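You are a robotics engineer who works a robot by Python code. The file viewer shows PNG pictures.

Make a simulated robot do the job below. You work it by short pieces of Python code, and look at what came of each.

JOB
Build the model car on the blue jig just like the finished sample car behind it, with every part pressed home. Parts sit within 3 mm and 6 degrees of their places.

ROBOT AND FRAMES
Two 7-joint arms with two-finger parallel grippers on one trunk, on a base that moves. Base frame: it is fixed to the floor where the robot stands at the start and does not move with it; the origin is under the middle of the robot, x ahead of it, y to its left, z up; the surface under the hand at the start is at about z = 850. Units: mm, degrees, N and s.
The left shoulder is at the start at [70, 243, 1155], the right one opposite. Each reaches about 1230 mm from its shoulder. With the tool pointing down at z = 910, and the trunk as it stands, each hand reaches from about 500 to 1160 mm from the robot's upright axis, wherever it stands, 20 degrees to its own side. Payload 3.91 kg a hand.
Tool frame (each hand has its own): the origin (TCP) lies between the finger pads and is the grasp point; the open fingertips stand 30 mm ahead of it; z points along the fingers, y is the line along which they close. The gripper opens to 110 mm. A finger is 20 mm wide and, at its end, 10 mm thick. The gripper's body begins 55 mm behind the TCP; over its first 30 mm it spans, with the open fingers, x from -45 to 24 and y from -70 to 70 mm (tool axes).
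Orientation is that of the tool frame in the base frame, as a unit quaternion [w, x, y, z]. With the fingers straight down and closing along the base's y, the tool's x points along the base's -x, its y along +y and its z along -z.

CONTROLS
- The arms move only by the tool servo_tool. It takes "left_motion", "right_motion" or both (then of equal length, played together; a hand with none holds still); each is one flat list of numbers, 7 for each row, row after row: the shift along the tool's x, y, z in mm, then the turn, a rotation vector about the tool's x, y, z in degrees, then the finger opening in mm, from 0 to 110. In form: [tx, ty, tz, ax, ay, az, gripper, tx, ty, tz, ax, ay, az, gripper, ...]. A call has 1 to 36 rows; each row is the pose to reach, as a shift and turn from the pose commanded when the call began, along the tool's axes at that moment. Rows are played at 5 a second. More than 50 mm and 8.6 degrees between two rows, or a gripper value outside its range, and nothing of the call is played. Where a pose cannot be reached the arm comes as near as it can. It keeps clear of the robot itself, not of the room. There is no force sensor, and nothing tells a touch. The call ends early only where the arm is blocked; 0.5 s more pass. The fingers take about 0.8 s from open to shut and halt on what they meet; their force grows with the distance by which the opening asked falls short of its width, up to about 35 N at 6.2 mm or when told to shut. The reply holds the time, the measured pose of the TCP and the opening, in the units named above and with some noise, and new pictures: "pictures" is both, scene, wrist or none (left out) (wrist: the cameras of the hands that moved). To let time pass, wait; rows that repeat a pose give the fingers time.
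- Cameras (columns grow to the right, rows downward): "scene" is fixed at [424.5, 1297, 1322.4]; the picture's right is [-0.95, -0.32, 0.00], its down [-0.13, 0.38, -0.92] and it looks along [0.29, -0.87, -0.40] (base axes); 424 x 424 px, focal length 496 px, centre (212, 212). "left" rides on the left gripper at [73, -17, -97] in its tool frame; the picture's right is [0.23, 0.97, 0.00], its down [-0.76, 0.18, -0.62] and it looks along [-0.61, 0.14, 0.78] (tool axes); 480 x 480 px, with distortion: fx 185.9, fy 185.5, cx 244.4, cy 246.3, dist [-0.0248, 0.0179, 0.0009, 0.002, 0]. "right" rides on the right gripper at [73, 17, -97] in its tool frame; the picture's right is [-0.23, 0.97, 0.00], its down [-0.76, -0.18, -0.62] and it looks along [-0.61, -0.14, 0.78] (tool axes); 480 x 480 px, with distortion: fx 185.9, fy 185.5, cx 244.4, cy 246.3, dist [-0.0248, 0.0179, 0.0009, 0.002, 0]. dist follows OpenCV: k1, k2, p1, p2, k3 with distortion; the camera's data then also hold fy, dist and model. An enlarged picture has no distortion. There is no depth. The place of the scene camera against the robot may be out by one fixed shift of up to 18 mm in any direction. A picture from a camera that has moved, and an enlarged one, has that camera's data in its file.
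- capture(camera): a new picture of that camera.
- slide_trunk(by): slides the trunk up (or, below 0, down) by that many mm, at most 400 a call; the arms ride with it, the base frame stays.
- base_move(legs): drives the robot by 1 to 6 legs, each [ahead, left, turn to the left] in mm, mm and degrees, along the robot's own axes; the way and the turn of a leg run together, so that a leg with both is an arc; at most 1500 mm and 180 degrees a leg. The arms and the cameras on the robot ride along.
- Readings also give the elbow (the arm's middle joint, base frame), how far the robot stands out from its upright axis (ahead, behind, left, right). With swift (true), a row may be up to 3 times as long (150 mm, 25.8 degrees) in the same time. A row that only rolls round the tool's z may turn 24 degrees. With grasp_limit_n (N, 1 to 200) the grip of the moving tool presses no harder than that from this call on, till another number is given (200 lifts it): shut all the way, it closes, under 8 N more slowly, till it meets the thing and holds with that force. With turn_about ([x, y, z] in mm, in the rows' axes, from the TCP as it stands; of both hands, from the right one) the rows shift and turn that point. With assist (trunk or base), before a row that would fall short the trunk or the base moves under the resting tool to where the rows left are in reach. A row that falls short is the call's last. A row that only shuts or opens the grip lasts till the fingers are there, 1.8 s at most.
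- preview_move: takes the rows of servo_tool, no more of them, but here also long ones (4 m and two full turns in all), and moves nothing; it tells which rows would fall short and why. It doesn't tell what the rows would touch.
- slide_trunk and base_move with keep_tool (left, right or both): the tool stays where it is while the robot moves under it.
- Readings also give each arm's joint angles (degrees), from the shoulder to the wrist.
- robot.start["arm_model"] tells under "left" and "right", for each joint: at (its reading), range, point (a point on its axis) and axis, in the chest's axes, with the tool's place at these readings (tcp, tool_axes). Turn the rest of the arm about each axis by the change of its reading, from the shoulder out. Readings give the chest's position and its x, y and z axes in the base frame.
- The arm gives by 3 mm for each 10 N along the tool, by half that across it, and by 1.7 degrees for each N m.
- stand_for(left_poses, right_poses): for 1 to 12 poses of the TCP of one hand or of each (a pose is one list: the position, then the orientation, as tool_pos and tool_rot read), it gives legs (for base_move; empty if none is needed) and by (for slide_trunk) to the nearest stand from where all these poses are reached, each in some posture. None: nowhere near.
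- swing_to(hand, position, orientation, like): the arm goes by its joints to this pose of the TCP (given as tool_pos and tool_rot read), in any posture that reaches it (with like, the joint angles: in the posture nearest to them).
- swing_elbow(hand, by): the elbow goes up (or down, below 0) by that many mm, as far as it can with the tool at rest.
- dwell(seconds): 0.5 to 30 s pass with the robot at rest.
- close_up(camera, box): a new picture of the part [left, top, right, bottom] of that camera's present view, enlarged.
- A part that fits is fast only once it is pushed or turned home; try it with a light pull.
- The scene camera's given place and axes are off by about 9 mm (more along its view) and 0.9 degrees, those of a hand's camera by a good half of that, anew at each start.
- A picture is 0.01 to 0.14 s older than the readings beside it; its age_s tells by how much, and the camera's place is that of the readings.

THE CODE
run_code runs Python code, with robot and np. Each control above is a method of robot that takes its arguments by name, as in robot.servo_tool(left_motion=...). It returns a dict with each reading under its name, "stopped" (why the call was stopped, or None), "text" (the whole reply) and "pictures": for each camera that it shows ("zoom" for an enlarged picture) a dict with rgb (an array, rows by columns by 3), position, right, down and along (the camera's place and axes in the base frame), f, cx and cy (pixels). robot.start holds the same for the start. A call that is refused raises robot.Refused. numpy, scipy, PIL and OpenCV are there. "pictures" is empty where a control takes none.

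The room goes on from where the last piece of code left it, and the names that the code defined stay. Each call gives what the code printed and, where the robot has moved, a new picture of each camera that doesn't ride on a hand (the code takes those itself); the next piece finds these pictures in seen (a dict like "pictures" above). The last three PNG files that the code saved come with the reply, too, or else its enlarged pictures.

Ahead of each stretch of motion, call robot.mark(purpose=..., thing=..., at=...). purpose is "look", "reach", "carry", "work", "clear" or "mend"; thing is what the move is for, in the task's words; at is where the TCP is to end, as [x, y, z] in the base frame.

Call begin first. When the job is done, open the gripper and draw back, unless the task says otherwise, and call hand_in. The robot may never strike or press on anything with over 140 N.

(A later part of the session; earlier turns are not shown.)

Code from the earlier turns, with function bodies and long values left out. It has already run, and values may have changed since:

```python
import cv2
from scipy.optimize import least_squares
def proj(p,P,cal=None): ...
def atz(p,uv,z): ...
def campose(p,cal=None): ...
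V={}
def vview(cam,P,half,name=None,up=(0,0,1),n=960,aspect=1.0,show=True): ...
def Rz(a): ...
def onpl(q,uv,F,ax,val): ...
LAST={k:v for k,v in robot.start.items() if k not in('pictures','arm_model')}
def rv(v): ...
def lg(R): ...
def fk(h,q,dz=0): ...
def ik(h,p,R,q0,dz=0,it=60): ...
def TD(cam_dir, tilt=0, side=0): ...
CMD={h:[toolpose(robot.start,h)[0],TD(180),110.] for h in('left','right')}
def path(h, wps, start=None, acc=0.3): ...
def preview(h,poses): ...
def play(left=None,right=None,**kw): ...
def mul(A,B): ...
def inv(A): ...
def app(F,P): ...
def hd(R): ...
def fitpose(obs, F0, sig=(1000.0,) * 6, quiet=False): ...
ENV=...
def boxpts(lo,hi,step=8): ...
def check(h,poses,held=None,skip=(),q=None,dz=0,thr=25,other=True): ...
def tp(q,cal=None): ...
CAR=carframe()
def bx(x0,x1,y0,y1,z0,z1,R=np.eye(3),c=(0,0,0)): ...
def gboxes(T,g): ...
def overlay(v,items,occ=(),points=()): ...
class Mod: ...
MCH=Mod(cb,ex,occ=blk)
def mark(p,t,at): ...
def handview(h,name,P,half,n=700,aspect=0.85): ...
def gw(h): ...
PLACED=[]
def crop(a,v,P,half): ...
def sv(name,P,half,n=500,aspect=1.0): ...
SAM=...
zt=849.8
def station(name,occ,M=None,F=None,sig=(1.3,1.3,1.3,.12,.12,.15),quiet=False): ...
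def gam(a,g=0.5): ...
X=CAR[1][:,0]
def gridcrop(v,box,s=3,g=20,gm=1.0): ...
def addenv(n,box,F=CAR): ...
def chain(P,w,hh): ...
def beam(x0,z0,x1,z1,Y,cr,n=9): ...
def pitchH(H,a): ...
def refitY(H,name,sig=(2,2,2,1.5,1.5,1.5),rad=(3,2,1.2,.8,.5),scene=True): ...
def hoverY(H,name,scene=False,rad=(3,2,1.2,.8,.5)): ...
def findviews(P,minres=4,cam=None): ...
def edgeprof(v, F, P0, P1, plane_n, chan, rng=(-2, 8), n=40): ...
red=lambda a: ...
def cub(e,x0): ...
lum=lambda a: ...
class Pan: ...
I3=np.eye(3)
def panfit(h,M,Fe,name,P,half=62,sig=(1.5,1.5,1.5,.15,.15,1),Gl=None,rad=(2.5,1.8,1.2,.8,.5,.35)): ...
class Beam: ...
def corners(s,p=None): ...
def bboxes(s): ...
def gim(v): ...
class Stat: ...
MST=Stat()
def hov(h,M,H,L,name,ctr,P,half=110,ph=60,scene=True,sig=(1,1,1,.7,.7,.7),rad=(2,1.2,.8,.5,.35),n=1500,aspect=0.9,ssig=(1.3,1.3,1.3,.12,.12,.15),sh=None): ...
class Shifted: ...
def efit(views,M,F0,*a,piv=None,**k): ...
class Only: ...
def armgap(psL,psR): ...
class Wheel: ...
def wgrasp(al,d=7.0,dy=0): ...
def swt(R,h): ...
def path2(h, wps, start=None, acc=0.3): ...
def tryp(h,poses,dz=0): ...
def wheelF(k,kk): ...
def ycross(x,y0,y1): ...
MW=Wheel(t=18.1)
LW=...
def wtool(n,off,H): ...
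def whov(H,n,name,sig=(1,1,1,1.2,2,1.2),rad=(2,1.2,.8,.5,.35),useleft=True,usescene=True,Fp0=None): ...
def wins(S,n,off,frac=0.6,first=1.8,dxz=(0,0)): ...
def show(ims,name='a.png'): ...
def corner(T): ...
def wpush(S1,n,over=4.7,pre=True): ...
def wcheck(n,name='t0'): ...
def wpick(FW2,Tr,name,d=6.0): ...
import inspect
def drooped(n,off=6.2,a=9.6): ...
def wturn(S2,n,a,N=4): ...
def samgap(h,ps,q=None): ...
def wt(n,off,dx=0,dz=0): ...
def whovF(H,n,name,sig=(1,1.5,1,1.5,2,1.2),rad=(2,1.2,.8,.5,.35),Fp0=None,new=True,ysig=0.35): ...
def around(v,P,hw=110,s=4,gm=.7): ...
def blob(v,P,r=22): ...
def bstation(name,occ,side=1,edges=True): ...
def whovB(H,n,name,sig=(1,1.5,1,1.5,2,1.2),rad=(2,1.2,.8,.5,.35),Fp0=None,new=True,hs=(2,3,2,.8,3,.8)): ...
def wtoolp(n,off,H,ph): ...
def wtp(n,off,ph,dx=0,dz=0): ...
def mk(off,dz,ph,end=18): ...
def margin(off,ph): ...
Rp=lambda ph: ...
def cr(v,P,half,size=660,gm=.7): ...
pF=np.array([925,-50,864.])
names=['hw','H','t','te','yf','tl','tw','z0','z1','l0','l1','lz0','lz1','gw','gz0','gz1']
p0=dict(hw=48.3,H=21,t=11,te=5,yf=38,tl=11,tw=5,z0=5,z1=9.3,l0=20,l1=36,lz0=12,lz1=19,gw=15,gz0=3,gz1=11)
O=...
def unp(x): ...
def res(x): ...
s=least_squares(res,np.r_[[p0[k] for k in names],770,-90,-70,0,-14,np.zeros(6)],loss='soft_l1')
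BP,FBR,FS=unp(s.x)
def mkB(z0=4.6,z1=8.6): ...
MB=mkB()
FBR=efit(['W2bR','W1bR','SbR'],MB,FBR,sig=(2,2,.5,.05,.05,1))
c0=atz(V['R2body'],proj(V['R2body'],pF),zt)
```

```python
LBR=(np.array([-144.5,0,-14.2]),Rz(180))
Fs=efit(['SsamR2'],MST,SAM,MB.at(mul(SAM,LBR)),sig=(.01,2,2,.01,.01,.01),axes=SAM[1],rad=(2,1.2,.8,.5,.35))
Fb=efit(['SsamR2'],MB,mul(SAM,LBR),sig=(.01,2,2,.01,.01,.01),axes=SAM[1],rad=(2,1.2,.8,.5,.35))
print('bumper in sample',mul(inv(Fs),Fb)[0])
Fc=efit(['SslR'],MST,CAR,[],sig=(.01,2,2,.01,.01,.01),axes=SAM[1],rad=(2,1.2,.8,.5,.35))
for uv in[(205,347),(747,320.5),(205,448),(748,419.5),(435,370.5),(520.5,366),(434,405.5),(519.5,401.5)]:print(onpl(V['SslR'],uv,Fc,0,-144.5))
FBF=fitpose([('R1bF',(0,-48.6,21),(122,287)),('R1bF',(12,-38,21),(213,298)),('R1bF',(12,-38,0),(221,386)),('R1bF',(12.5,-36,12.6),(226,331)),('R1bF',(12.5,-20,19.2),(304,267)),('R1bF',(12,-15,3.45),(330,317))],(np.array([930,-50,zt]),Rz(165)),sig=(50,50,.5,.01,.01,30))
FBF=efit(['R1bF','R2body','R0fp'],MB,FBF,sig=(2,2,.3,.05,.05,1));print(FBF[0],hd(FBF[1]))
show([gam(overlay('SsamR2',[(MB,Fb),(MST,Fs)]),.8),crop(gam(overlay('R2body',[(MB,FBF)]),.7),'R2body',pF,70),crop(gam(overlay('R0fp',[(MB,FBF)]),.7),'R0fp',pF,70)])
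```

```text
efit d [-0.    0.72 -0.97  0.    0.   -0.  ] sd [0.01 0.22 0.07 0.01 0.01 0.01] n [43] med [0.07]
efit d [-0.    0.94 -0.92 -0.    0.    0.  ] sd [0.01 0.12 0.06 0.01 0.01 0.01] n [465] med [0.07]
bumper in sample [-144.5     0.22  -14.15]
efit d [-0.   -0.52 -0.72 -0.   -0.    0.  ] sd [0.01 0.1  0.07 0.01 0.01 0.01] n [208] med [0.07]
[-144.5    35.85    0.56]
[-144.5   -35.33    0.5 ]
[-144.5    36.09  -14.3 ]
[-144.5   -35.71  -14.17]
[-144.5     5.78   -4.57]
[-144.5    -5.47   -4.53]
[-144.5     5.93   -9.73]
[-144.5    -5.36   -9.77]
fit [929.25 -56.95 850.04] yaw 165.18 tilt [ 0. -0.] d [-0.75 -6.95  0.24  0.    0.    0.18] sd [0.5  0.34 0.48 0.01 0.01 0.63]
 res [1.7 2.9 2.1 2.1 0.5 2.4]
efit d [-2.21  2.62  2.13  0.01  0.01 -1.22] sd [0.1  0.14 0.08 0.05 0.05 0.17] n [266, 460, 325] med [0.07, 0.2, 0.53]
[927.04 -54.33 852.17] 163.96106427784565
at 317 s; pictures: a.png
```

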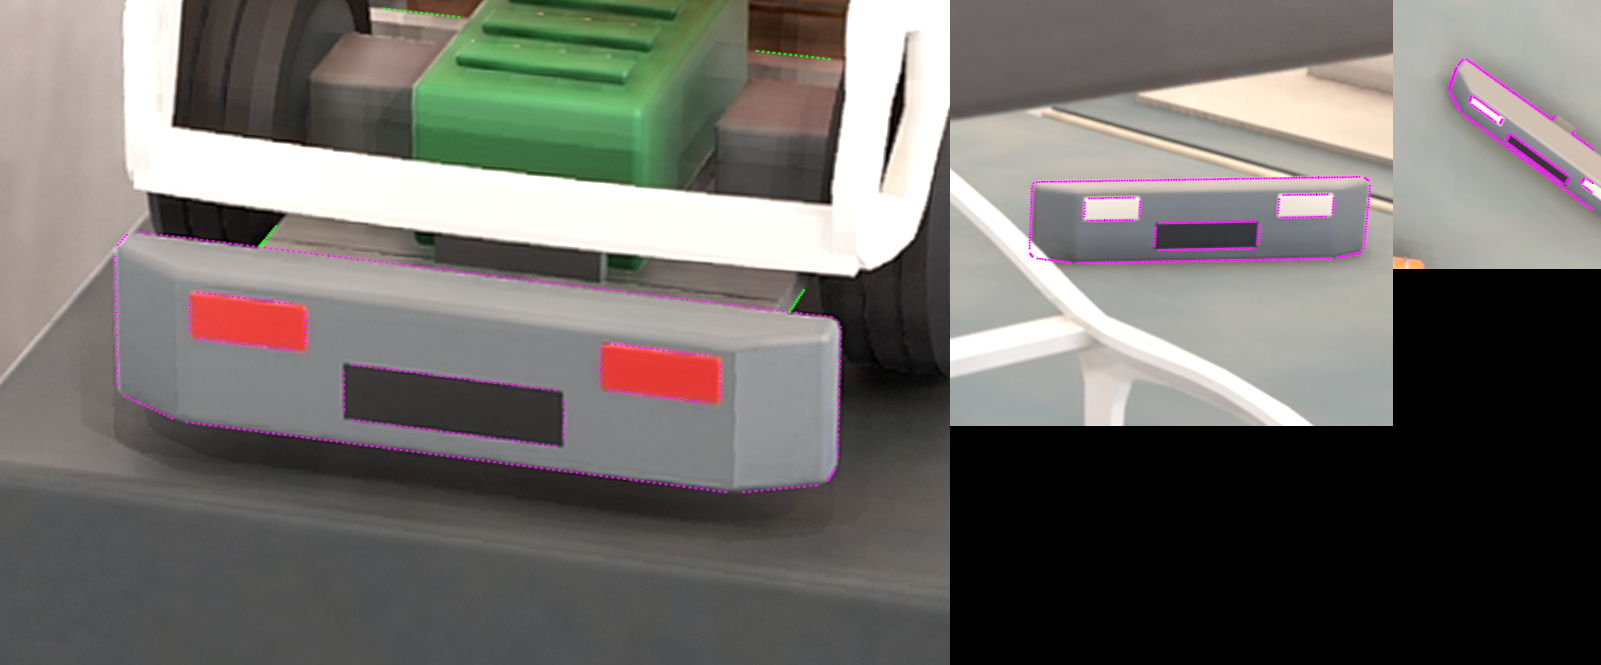

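```python
FBF=(np.array([928.5,-56,zt]),Rz(164.8));FBR=(np.array([763.2,-96.6,zt]),FBR[1])
LB={'R':(np.array([-144.5,0,-14.0]),Rz(180)),'F':(np.array([126.4,0,-14.0]),I3)};FB={'R':FBR,'F':FBF}
def bgrasp(cam,lean,x0=0.8,zlow=2.5):
    R=TD(0,lean) if cam=='out' else TD(180,-lean)
    s,c_=np.sin(np.radians(lean)),np.cos(np.radians(lean));u=np.array([c_,0,-s])
    zin=zlow+20*s;cin=np.array([x0-(14-zin)*s/c_,0,zin]);tip=cin+10*u
    return (tip-30*R[:,2],R)
def ikc(h,T,q0,n=25):
    pp,RR,J,_=fk(h,q0,0)
    return ik(h,T[0],T[1],np.array(q0,float),0)
seeds={'right':[[70,50,-80,100,-90,60,j] for j in(-150,-60,60,150)]+[[80,10,-90,90,90,-70,j] for j in(-100,0,100)],'left':[[70,50,80,100,90,60,j] for j in(-150,-60,60,150)]}
print(LAST['left_joint angles'],robot.start['arm_model']['left']['range'])
for b in'FR':
  for h in('right','left'):
    for cam,lean in(('out',10),('out',30),('in',30),('in',45)):
        G=bgrasp(cam,lean);o=[]
        for F in(FB[b],mul(CAR,LB[b])):
            T=mul(F,G);best=[]
            q00=np.array(LAST[h+'_joint angles'],float) if h=='left' else np.array([75,35,-85,100,-85,70,0.])
            for j in(-150,-50,50,150):
                q=q00.copy();q[6]=j;q,e=ik(h,T[0],T[1],q,0);q,e=ik(h,T[0],T[1],q,0);best.append((round(e,1),np.round(q).astype(int).tolist()))
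            o.append(min(best))
        print(b,h,cam,lean,o)
```

```text
[101.7, 124.5, -87.1, 129.6, 113.6, -88.3, -52.6] [[-66.0, 170.0], [-23.0, 147.0], [-147.0, 147.0], [2.0, 144.0], [-164.0, 164.0], [-115.0, 115.0], [-172.0, 172.0]]
F right out 10 [(np.float64(0.0), [86, 25, -93, 80, -102, 81, -108]), (np.float64(0.0), [76, 14, -80, 111, -100, 90, 172])]
F right out 30 [(np.float64(0.0), [92, 26, -104, 91, -119, 73, -92]), (np.float64(0.0), [78, 23, -85, 114, -93, 65, 167])]
F right in 30 [(np.float64(0.0), [77, 27, -83, 91, -131, 85, 79]), (np.float64(0.0), [78, 23, -85, 114, -93, 65, -13])]
F right in 45 [(np.float64(0.1), [68, 27, -76, 96, -153, 88, 80]), (np.float64(0.0), [71, 27, -81, 116, -91, 54, -20])]
F left out 10 [(np.float64(0.0), [89, 16, -97, 75, 83, -75, 45]), (np.float64(24.1), [60, 47, -61, 127, 76, -115, 172])]
F left out 30 [(np.float64(0.0), [82, 22, -90, 88, 58, -69, 56]), (np.float64(14.4), [99, 40, -109, 124, 92, -106, -172])]
F left in 30 [(np.float64(0.0), [92, 21, -104, 88, 65, -60, -119]), (np.float64(0.0), [88, 41, -96, 124, 88, -115, 6])]
F left in 45 [(np.float64(0.0), [30, -22, -7, 95, -13, -83, 172]), (np.float64(0.0), [100, 32, -114, 120, 95, -115, 9])]
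R right out 10 [(np.float64(0.0), [82, 40, -88, 100, -89, 81, 129]), (np.float64(14.7), [81, -23, -87, 76, -101, 104, -3])]
R right out 30 [(np.float64(0.1), [75, 43, -80, 97, -75, 75, 118]), (np.float64(67.9), [82, -23, -90, 77, -100, 115, -3])]
R right in 30 [(np.float64(0.0), [79, 44, -86, 97, -72, 72, -63]), (np.float64(71.1), [81, -23, -89, 76, -102, 115, 172])]
R right in 45 [(np.float64(0.0), [65, 44, -69, 93, -66, 75, -69]), (np.float64(119.8), [89, -23, -97, 77, -94, 115, 172])]
R left out 10 [(np.float64(0.0), [119, -6, -142, 85, 135, -57, 170]), (np.float64(0.0), [88, 92, -93, 129, 93, -78, -41])]
R left out 30 [(np.float64(0.0), [115, -14, -144, 74, 136, -79, 168]), (np.float64(0.0), [110, 98, -116, 126, 108, -68, -54])]
R left in 30 [(np.float64(0.0), [86, 4, -96, 74, 88, -113, 2]), (np.float64(0.0), [81, 97, -90, 126, 110, -64, 124])]
R left in 45 [(np.float64(0.0), [94, -5, -114, 65, 103, -115, -3]), (np.float64(0.0), [-28, 146, -32, 122, 39, 48, -155])]
at 317 s; pictures: none, as the robot has not moved
```

```python
GBl=bgrasp('in',25,x0=0.8,zlow=2.2);print(GBl[0])
for k,F in(('bumpF',FBF),('bumpR',FBR)):ENV[k]=(app(F,[6,0,10.5]),F[1],np.array([6,48.6,10.5]))
GB=mul(FBF,GBl);c=CMD['right'];ax=CAR[1]@LW['FR'][1][:,2];offR=np.array([-1.3,-1.8,1.5])
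R10=rv(CAR[1][:,1]*7)@c[1]
psR=path2('right',[dict(p=c[0]+ax*17+X*3+[0,0,6],v=12,r=8),dict(p=c[0]+ax*24+X*70+[0,0,55],R=R10,v=35,r=30),dict(p=c[0]+ax*30+X*280+[0,0,75],R=R10,g=50,r=60),dict(p=GB[0]-85*GB[1][:,2]+[-15,15,0],R=GB[1],g=110,r=30),dict(p=GB[0]-32*GB[1][:,2]-offR,v=25)])
check('right',psR,thr=16,skip=('sample',));print(samgap('right',psR));print(preview('right',psR));print([round(swt(R,'right')[1]) for p,R,g in psR])
print({k:(np.round(ENV[k][0]),np.round(ENV[k][2])) for k in('wall','posterR','table')})
```

```text
[20.98 -0.   33.62]
right 23 rows; ik err 0.1 q end [  98.   25. -110.   91. -108.   70.   86.] {'fing-chplate': (6.1, 0), 'fing-cage41': (3.8, 0), 'fing-cage43': (15.0, 0), 'fing-cage89': (11.7, 0), 'fing-cage92': (8.8, 0), 'fing-wFR': (3.5, 0)}
{'fing': (135.9, 13), 'palm': (101.1, 2), 'cam': (23.9, 3), 'wrist': (33.6, 1), 'arm': (40.8, 1)}
every row is in reach
[14, 14, 15, 16, 17, 17, 17, 17, 16, 15, 12, 9, 5, 2, -1, -4, -8, -11, -14, -15, -15, -15, -15]
{'wall': (array([1109.,  247., 1670.]), array([  64., 1500.,  830.])), 'posterR': (array([1065., -344.,  975.]), array([105., 182., 135.])), 'table': (array([708., 363., 775.]), array([ 300., 1100.,   75.]))}
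at 317 s; pictures: scene
```

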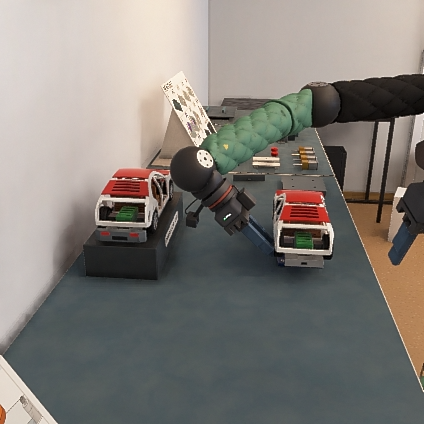

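```python
mark('reach','front bumper',GB[0]);play(right=psR)
F2,Tr,b=panfit('right',MB,FBF,'GbF',[3,0,12],half=75,Gl=GBl,sig=(3,3,2,.1,.1,2),rad=(4,3,2,1.2,.8,.5,.35));print(F2[0],hd(F2[1]));show([gam(b,.7),wcheck('FR')])
```

```text
right t 321.6 pos [895.9 -46.6 912.4] d [-0.6  -1.45  1.48] drot [ 0.04 -0.05  0.15] grip 110.0 q [98.2, 26.1, -108.4, 92.5, -109.3, 71.7, 87.1] elb [570.4, -448.6, 1215.0]
efit d [ 2.96 -1.96  1.11 -0.    0.01 -0.93] sd [0.06 0.14 0.55 0.1  0.1  0.09] n [348] med [0.05]
right tool - grasp (tool axes) [ -0.09   0.15 -30.87] rot [ 0.46  0.06 -0.94]
[926.16 -53.33 850.91] 163.8699480210674
efit d [-0.   -0.53 -0.29 -1.3  -0.   -1.45] sd [0.01 0.07 0.14 0.36 0.01 0.29] n [106] med [0.13]
at 322 s; pictures: scene, a.png
```

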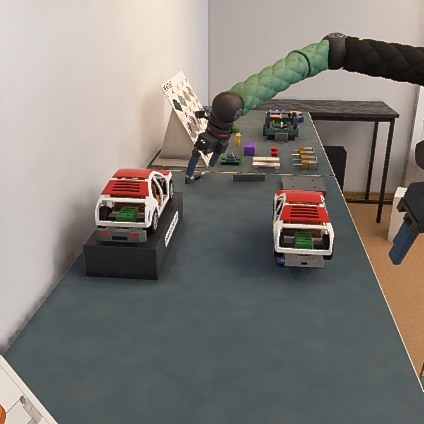

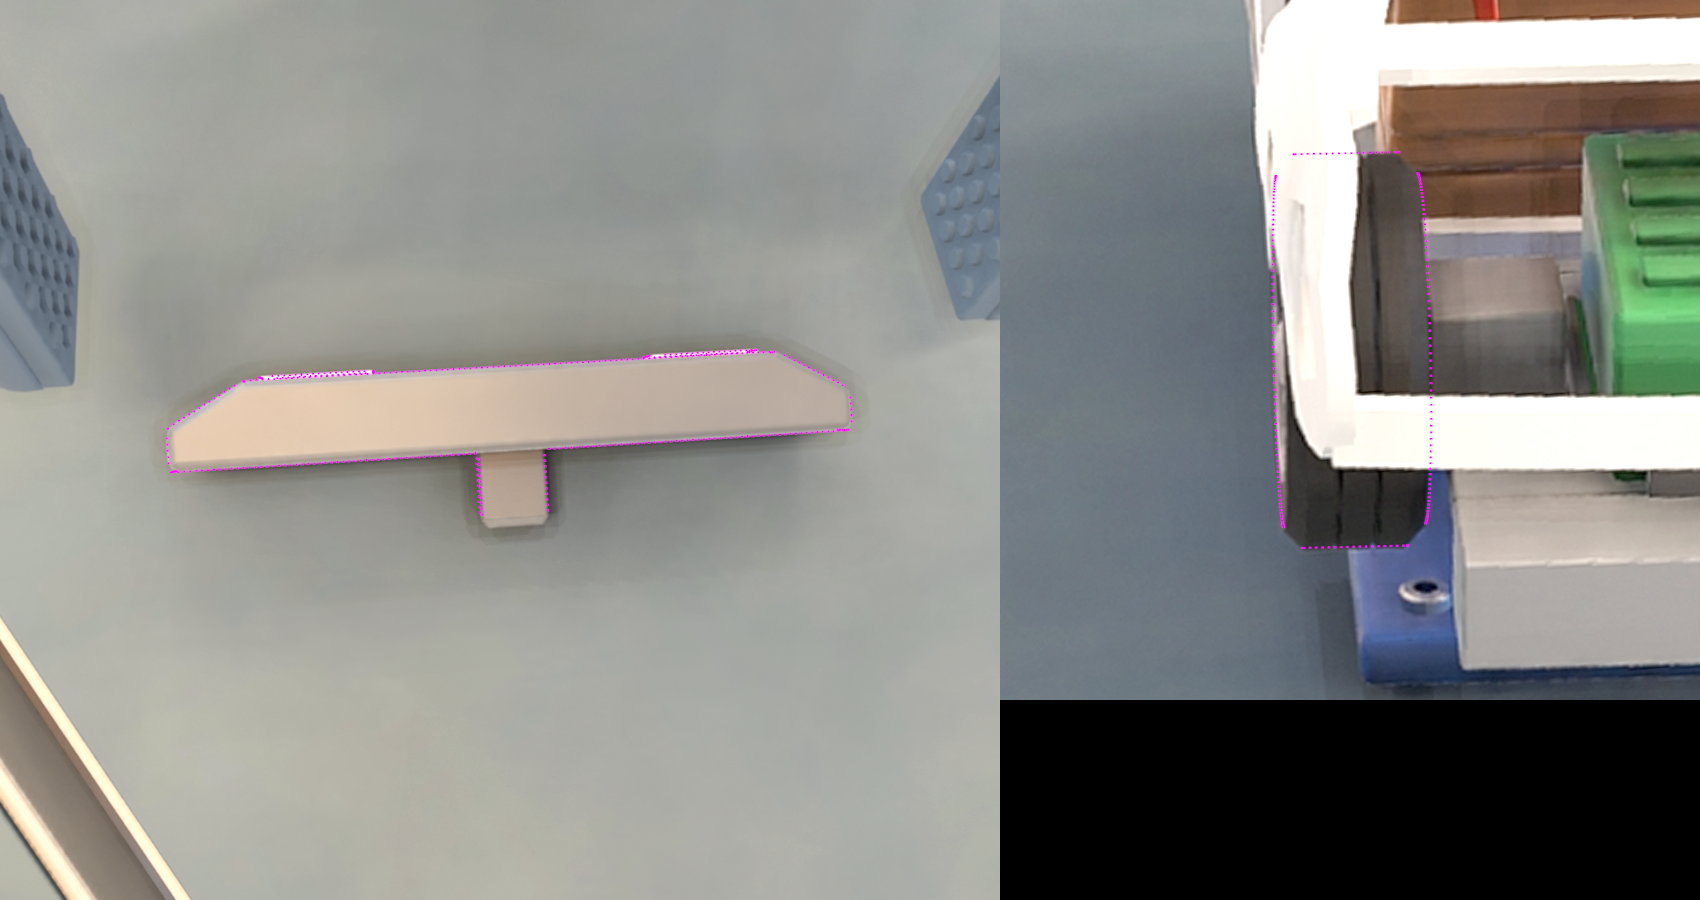

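```python
def bdown(h,F2,Tr,name):
    G2=mul(F2,GBl);cr=CMD[h];pr_=cr[0]+G2[0]-Tr[0];mark('reach',name,G2[0])
    play(**{h:path(h,[dict(p=pr_-11*G2[1][:,2],R=G2[1]@Tr[1].T@cr[1],v=16,r=5),dict(p=pr_,g=106,v=7)])})
    F3,T,b=panfit(h,MB,F2,'t0',[3,0,12],half=68,Gl=GBl,sig=(2,2,2,.1,.1,1))
    print('corners',bcorn(F3,T));return F3,T,b
def bcorn(F,T):return [app(inv(F),T[0]+30*T[1][:,2]+s*10*T[1][:,0]) for s in(1,-1)]
F3,T,b=bdown('right',F2,Tr,'front bumper');sv('t1',app(F3,[0,0,15]),55,n=900);show([gam(b,.7),gam(overlay('t1',[(MB,F3)],gboxes(T,106)),.7)])
```

```text
right t 323.0 pos [907.4 -50.4 884.8] d [-1.76 -1.75  1.82] drot [-0.18  0.12  0.19] grip 106.0 q [97.0, 25.1, -110.1, 89.9, -109.7, 69.9, 87.3] elb [571.8, -440.6, 1206.7]
efit d [-2.23  1.97 -0.93 -0.   -0.01 -0.08] sd [0.08 0.14 0.54 0.1  0.1  0.1 ] n [330] med [0.07]
right tool - grasp (tool axes) [ 0.74  0.42 -0.93] rot [-0.18  0.1  -0.27]
corners [array([-1.08,  0.47, 11.85]), array([17.03,  0.56,  3.36])]
at 323 s; pictures: scene, a.png
```

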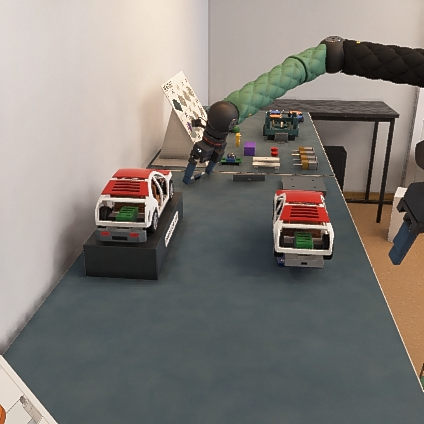

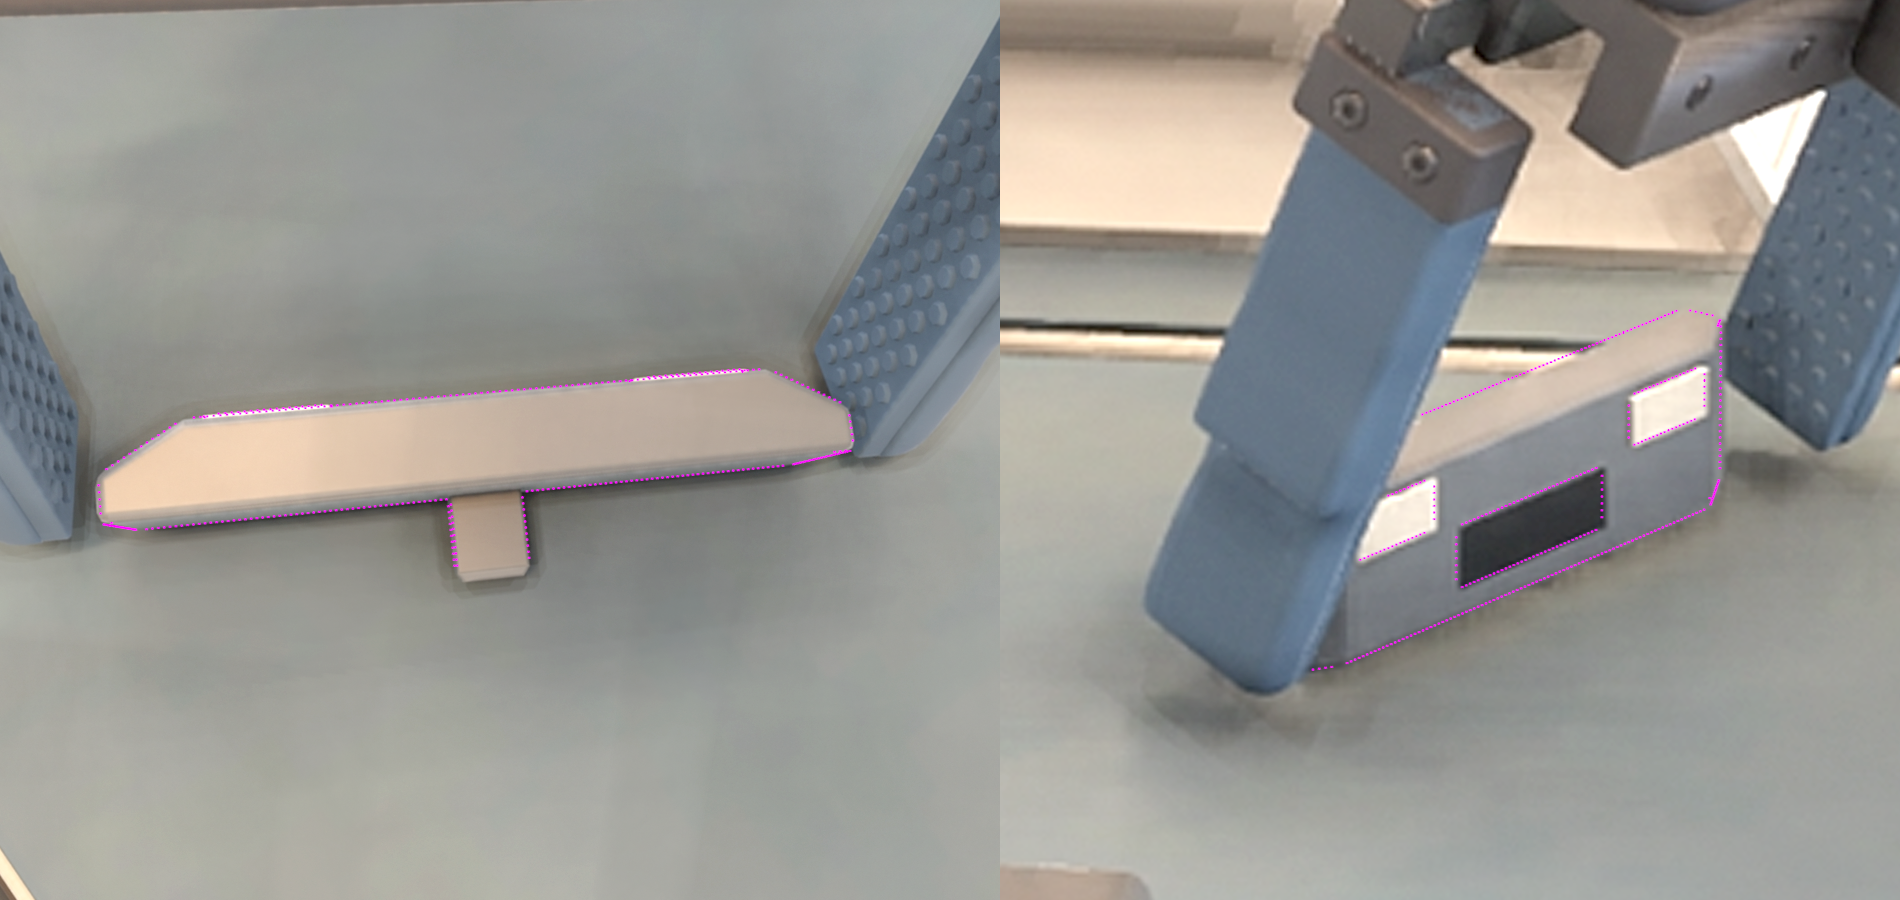

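```python
def bclose(h,F3,T,name):
    G2=mul(F3,GBl);c=CMD[h];p=c[0]+G2[0]-T[0]
    play(**{h:[(p,c[1],101),(p,c[1],0)]})
    F4,T,b=panfit(h,MB,F3,name,[3,0,12],half=68,Gl=GBl,sig=(2,2,2,.4,.8,1));print('corners',bcorn(F4,T));sv(name+'s',app(F4,[0,0,15]),55,n=900)
    show([gam(b,.7),gam(overlay(name+'s',[(MB,F4)],gboxes(T,gw(h))),.7)]);return F4,T
F4,T=bclose('right',F3,T,'IbF');HBF=mul(inv(T),F4);print(HBF[0],lg(HBF[1]@inv(GBl)[1].T))
```

```text
right t 324.1 pos [907.1 -50.3 884.3] d [-1.91 -2.13  2.48] drot [-0.18  0.12  0.19] grip 96.7 q [96.9, 25.1, -110.0, 89.9, -109.8, 69.9, 87.3] elb [571.8, -440.6, 1206.7]
efit d [ 0.77  0.56 -0.27  0.01  0.02 -0.02] sd [0.08 0.17 0.76 0.39 0.37 0.11] n [317] med [0.07]
right tool - grasp (tool axes) [ 1.06  0.01 -0.54] rot [-0.18  0.06 -0.29]
corners [array([-1.51,  0.05, 11.61]), array([16.6 ,  0.15,  3.14])]
[ 3.71 -0.11 39.88] [ 0.18 -0.06  0.29]
at 324 s; pictures: scene, a.png
```

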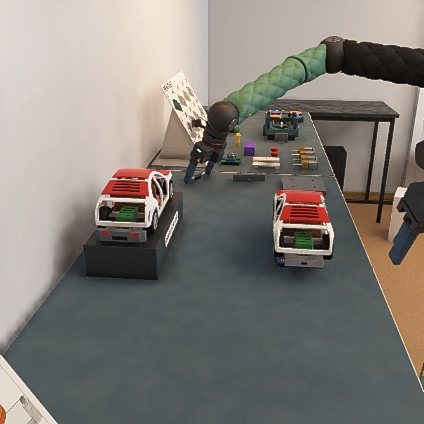

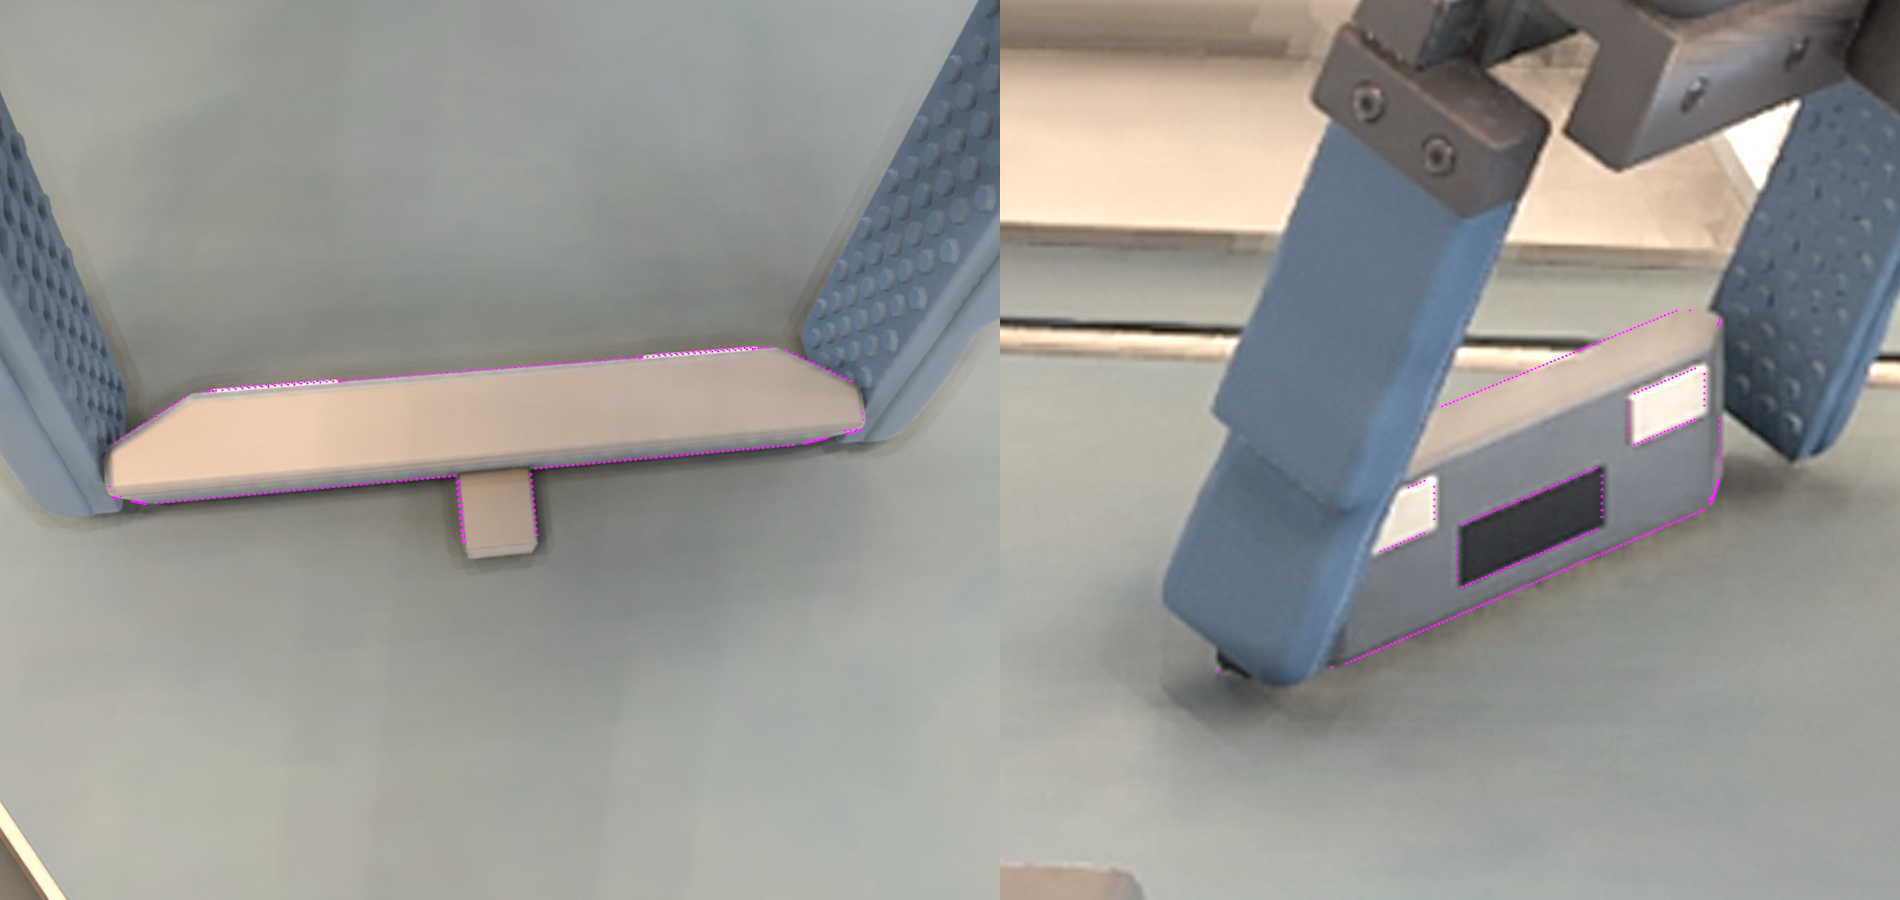

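```python
ENV.pop('bumpF')
heldB=np.vstack([boxpts([0,-48.6,0],[12,48.6,21],6),boxpts([-12,-5,4.6],[0,5,8.6],4)])
def btool(b,off,H,dz=0):
    L=LB[b];return mul(mul(CAR,(L[0]+off*L[1][:,0]+[0,0,dz],L[1])),inv(H))
c=CMD['right'];offR=np.array([-1.4,-1.8,1.5]);Th=btool('F',17,HBF)
psR=path2('right',[dict(p=c[0]+[-3,1,35],v=16,r=20),dict(p=btool('F',70,HBF,20)[0]+[15,0,0],R=Th[1],r=30),dict(p=btool('F',34,HBF,0)[0]-offR,v=22,r=10),dict(p=Th[0]-offR,v=10)])
check('right',psR,held=app(HBF,heldB),thr=22);print(preview('right',psR));print([round(swt(R,'right')[1]) for p,R,g in psR],min(armgap([tuple(CMD['left'])],psR)))
```

```text
right 24 rows; ik err 0.3 q end [ 91.  21. -99. 114. -87.  57. -12.] {'fing-table': (11.2, 0), 'held-table': (7.8, 0), 'fing-chassis': (15.0, 23), 'held-chassis': (4.6, 23), 'held-radP': (19.3, 23), 'fing-cage94': (17.2, 23), 'held-cage94': (8.5, 23)}
every row is in reach
[-16, -16, -15, -11, -4, 3, 11, 18, 26, 33, 41, 49, 56, 64, 71, 79, 86, 94, 100, 102, 103, 103, 103, 103] 365
at 324 s; pictures: scene
```

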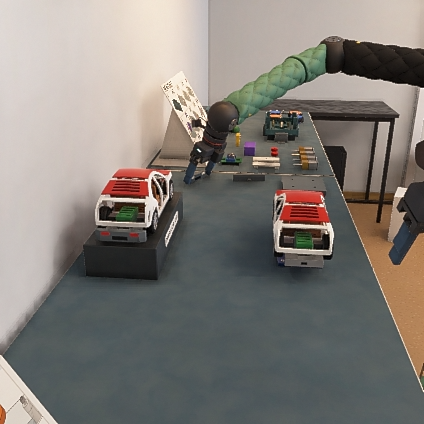

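```python
mark('carry','front bumper',btool('F',0,HBF)[0]);play(right=psR)
handview('right','HbF',app(CAR,[112,0,5]),80,n=1400,aspect=0.8)
T=tp(V['HbF']);Fp=mul(T,HBF);occ=gboxes(T,gw('right'));print(app(inv(CAR),campose(V['HbF'])[0]),mul(inv(CAR),Fp)[0])
show([gam(overlay('HbF',[(MB,Fp),(MST,CAR),(MW,mul(CAR,LW['NF'])),(MW,mul(CAR,LW['FF']))],occ),1.1)])
vview('left',app(CAR,[140,-45,0]),45,'HbFl',n=700,show=False);sv('HbFs',app(CAR,[145,50,0]),45,n=700)
show([gam(overlay(v,[(MB,Fp)],occ+MCH.at(CAR)),.7) for v in('HbFl','HbFs')],'b.png')
```

```text
right t 329.3 pos [580.3 167.  922.5] d [-1.29 -1.94  2.17] drot [-0.22  0.18 -0.1 ] grip 96.7 q [91.6, 22.1, -98.1, 115.6, -88.0, 57.9, -10.6] elb [584.5, -410.2, 1163.3]
[132.56  16.98 137.95] [142.12  -1.36 -14.01]
at 329 s; pictures: scene, a.png, b.png
```

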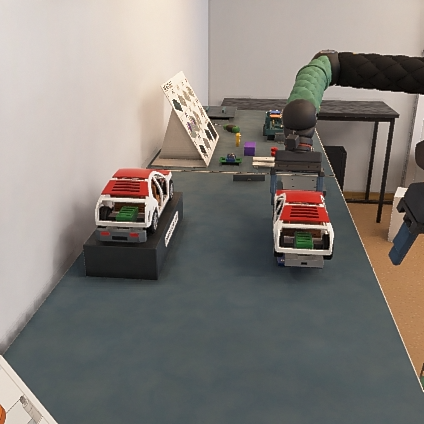

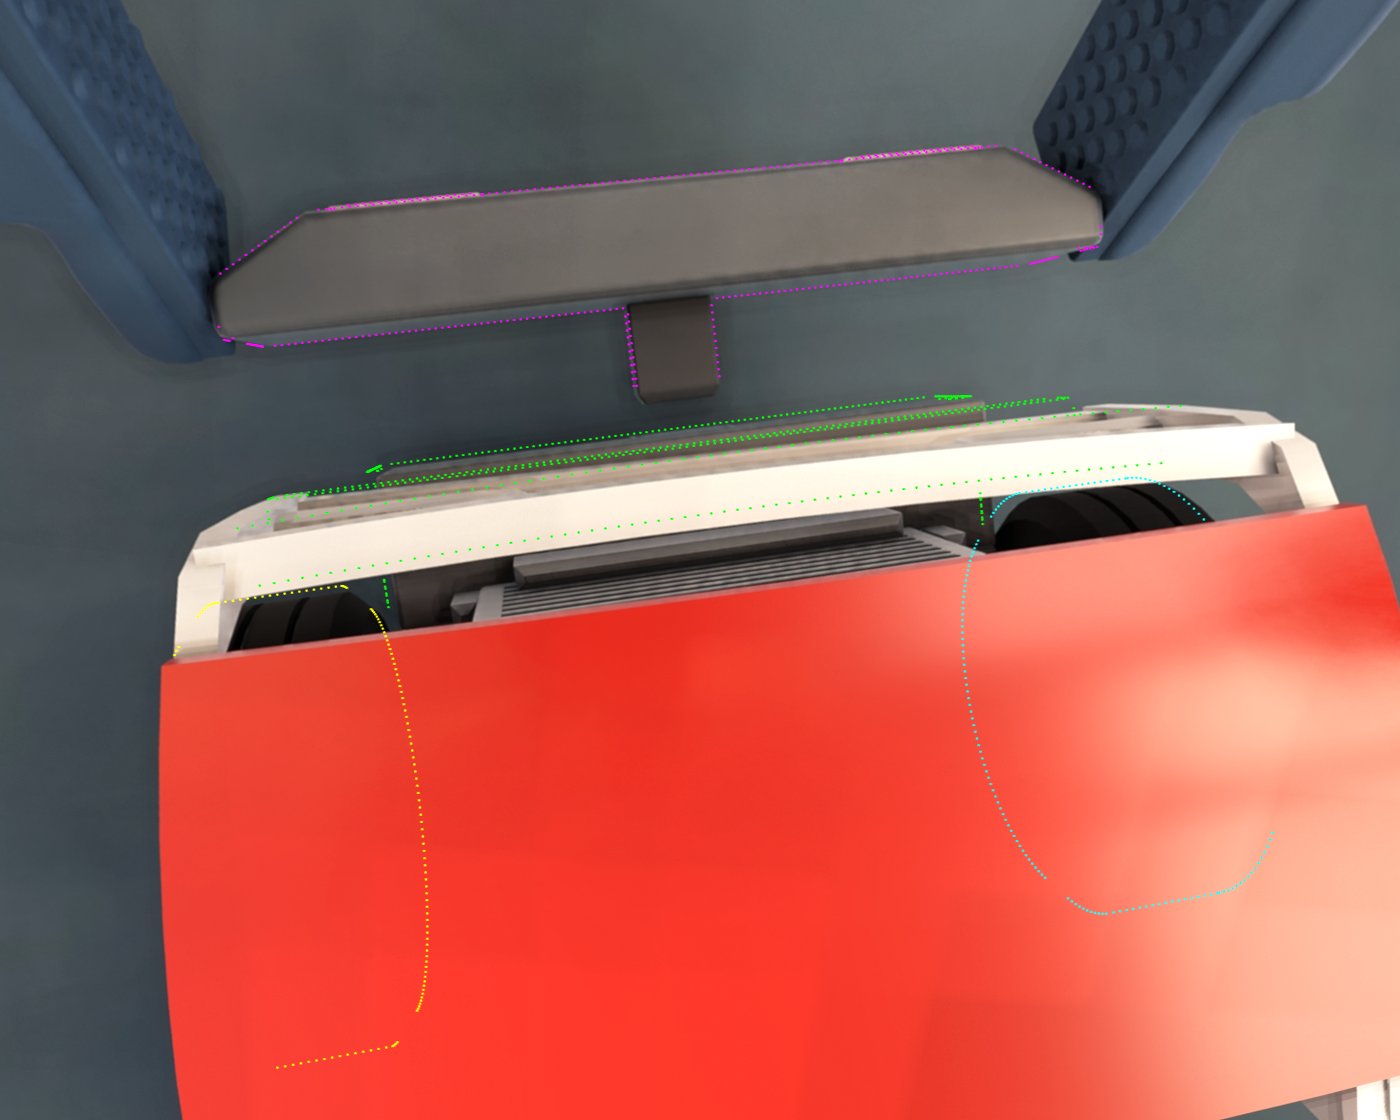

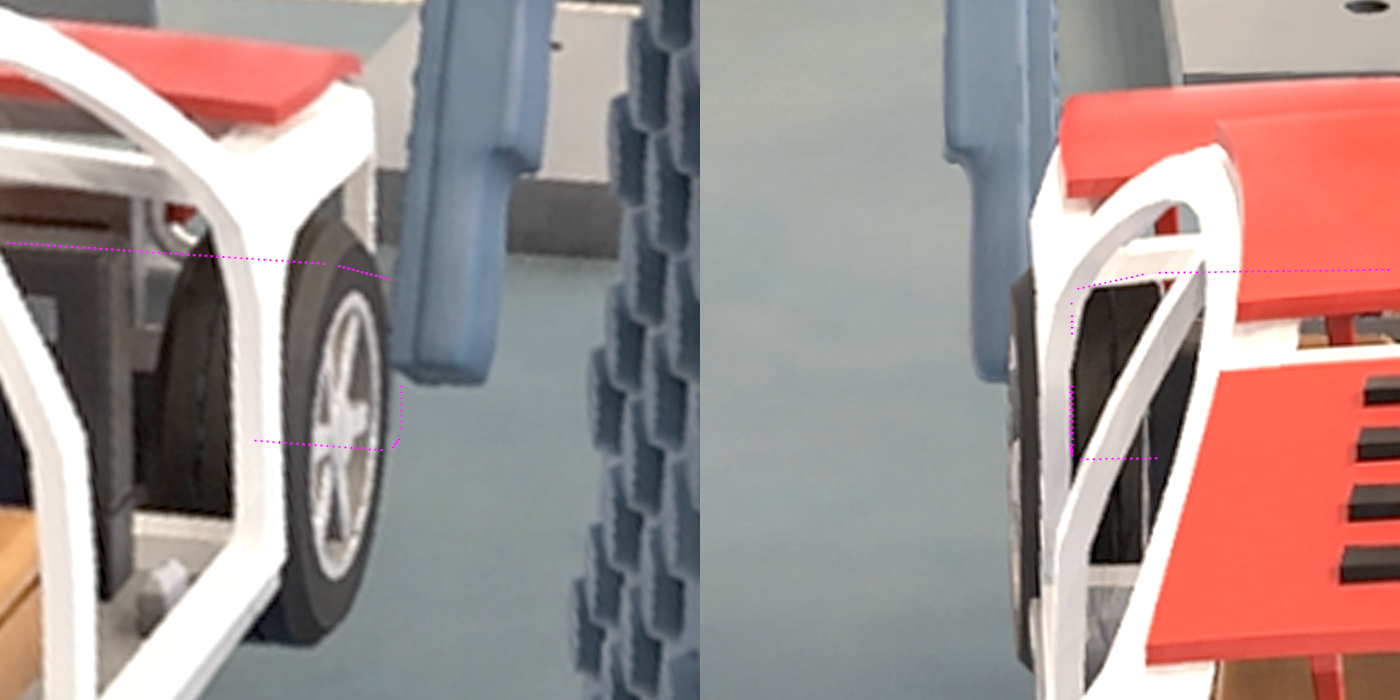

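```python
def fingpts(g):
    o=[]
    for s in(1,-1):
        for x in(10,-10):o+=[[x,s*g/2,30],[x,s*(g/2+11.5),30]]
        for x in(11,-11):o+=[[x,s*(g/2+15),5]]
    return np.array(o,float)
def dots(v,P,s=1,gm=.7):
    a=cv2.resize(gam(V[v]['rgb'],gm),None,fx=s,fy=s,interpolation=cv2.INTER_CUBIC)
    for u in proj(V[v],P):
        if np.abs(u).max()<4000:cv2.circle(a,(int(u[0]*s*16),int(u[1]*s*16)),40,(255,255,0),1,cv2.LINE_AA,4)
    return a
Tp=tp(V['IbF']);T=tp(V['HbF'])
vview('left',app(CAR,[60,-30,15]),130,'HbFl2',n=1500,aspect=0.8,show=False);station('HbFl2',occ,M=MST,sig=(1.3,1.3,1.3,.15,.15,.15))
sv('HbFs2',app(CAR,[20,10,20]),100,n=1400)
Fsc=efit(['HbFs2'],MST,CAR,occ+[B for m,l in PLACED for B in m.at(mul(CAR,l))],sig=(.01,2,2,.01,.01,.01),axes=CAR[1],rad=(2,1.2,.8,.5,.35))
Fbp=efit(['IbFs'],MB,F4,gboxes(Tp,96.7),sig=(2,.3,2,.05,.05,.05),axes=CAR[1]@Rz(90));print((Fbp[0]-F4[0]))
show([dots('IbFs',app(Tp,fingpts(96.7)),2)[600:1500,200:900],dots('HbFs',app(T,fingpts(96.7)),2)[100:1000,350:900],crop(dots('HbFl2',app(T,fingpts(96.7)),1),'HbFl2',app(CAR,[145,-55,10]),35).repeat(3,0).repeat(3,1)])
```

```text
efit d [ 0.11 -0.18  0.36  0.08 -0.06 -0.06] sd [1.07 0.3  0.39 0.13 0.06 0.12] n [524] med [0.1]
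efit d [-0.   -0.37  0.01  0.    0.   -0.  ] sd [0.01 0.14 0.07 0.01 0.01 0.01] n [409] med [0.13]
efit d [-0.37 -0.    0.17 -0.    0.    0.  ] sd [0.12 0.3  0.15 0.05 0.05 0.05] n [256] med [0.09]
[-0.36 -0.08  0.17]
at 329 s; pictures: a.png
```

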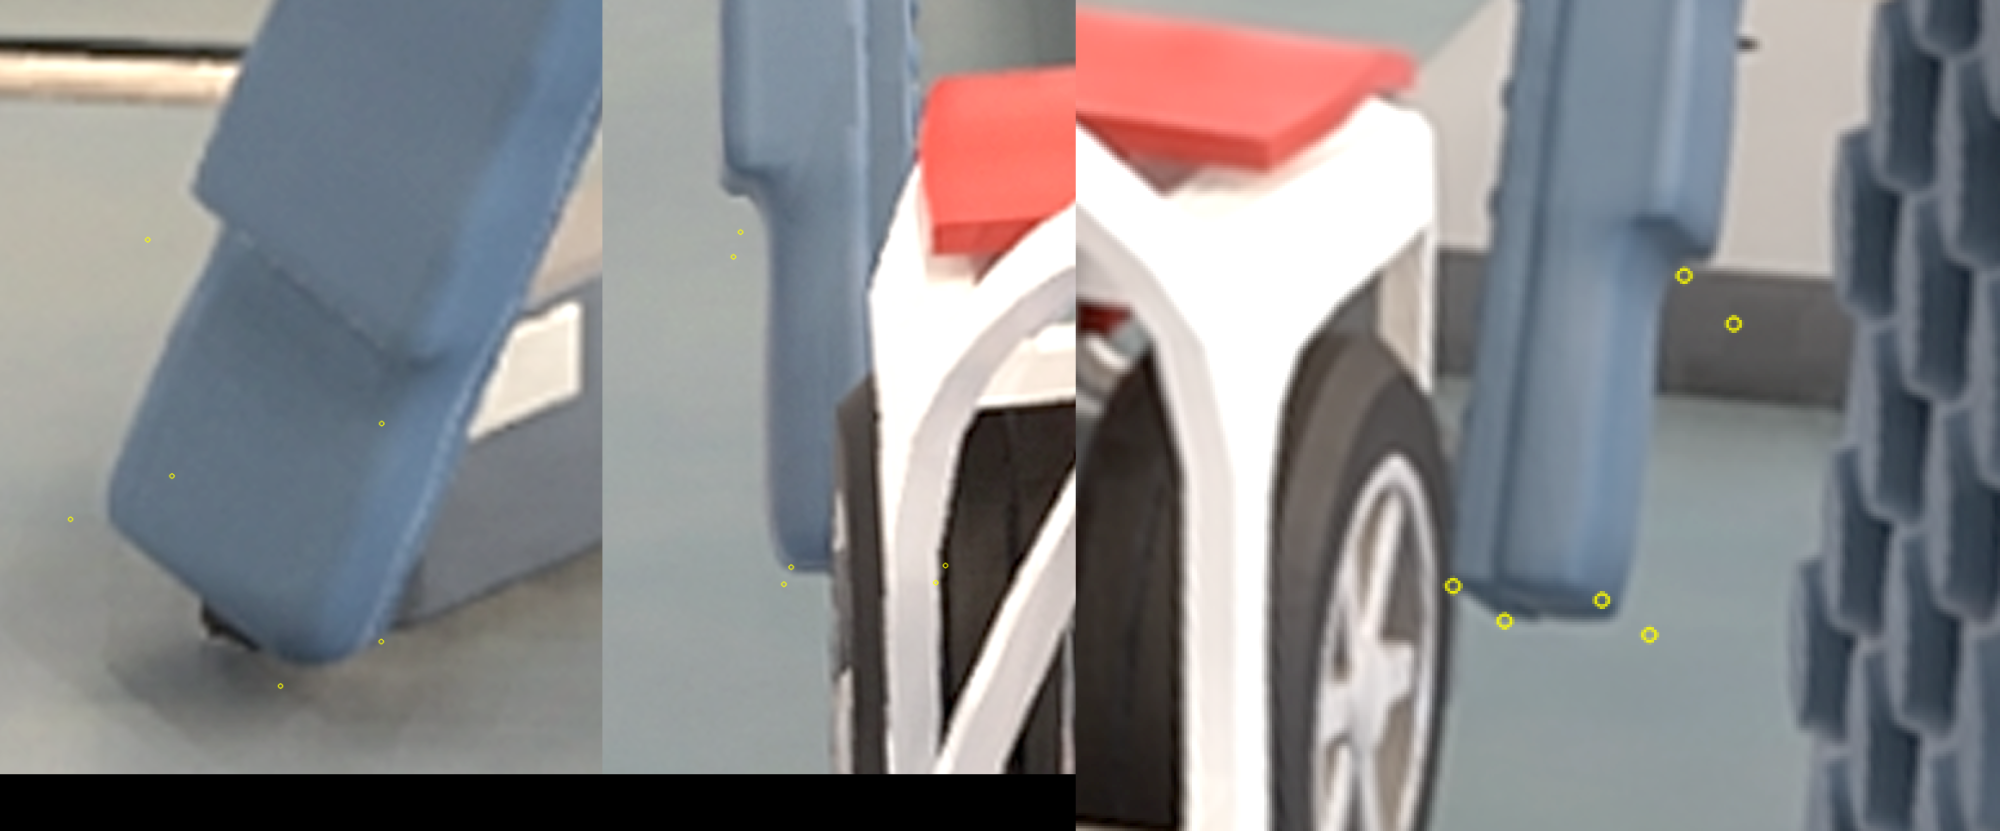

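```python
print([(type(m).__name__,np.round(l[0],1)) for m,l in PLACED])
class Multi:
    def __init__(s,items):
        s.items=items;s.P=np.vstack([app(l,m.P) for m,l in items]);s.D=np.vstack([m.D@l[1].T for m,l in items])
    def at(s,F):return [B for m,l in s.items for B in m.at(mul(F,l))]
    def vis(s,q,F,occ=()):
        o=[]
        for i,(m,l) in enumerate(s.items):
            oc=list(occ)+[B for j,(m2,l2) in enumerate(s.items) if j!=i for B in m2.at(mul(F,l2))];o.append(m.vis(q,mul(F,l),oc))
        return np.concatenate(o)
handview('right','HbF2',app(CAR,[85,0,20]),95,n=1600,aspect=0.85)
pans=[(m,l) for m,l in PLACED if isinstance(m,Pan)]
MFR=Multi([(MST,(np.zeros(3),I3)),pans[-1]])
T=tp(V['HbF2']);Fp=mul(T,HBF);occ=gboxes(T,gw('right'))
station('HbF2',occ+MB.at(Fp),M=MFR,sig=(1.5,1.5,1.5,.12,.12,.15))
T=tp(V['HbF2']);occ=gboxes(T,gw('right'));Fp=efit(['HbF2'],MB,mul(T,HBF),occ,sig=(1,1,1,.3,.5,.5),axes=CAR[1]);Lp=mul(inv(CAR),Fp);print(Lp[0]-LB['F'][0],lg(Lp[1]),mul(inv(CAR),mul(T,HBF))[0]-LB['F'][0],T[0]-CMD['right'][0])
show([overlay('HbF2',[(MB,Fp),(MFR,CAR)],occ)])
```

```text
[('Mod', array([20.9, -0. ,  0.4])), ('Mod', array([109.3,   0. ,   1.2])), ('Mod', array([45.7,  0.2,  0.7])), ('Mod', array([11. , 24.1,  0.3])), ('Mod', array([ 11. , -24. ,   0.3])), ('Mod', array([-36.8,  -0.1,   0.3])), ('Mod', array([82.3,  0. ,  0.4])), ('Mod', array([-96.6,   0. ,   0.4])), ('Pan', array([0.3, 0. , 0. ])), ('Pan', array([0. , 0. , 0.3])), ('Pan', array([-0.4,  0. , -0.3])), ('Wheel', array([-94. , -56.2,   5.2])), ('Wheel', array([ 89.2, -56.2,   5.2])), ('Wheel', array([89.2, 56.2,  5.2])), ('Wheel', array([-94. ,  56.2,   5.2]))]
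efit d [-1.44 -0.99 -2.69 -0.03  0.08 -0.35] sd [0.06 0.19 0.26 0.12 0.08 0.09] n [614] med [0.22]
efit d [ 0.09 -0.05 -0.41 -0.03 -0.07  0.12] sd [0.08 0.13 0.51 0.29 0.27 0.1 ] n [229] med [0.05]
[17.26  0.46  2.46] [-0.11 -0.4   0.25] [17.17  0.51  2.87] [-0.82 -1.64  4.49]
at 329 s; pictures: a.png
```

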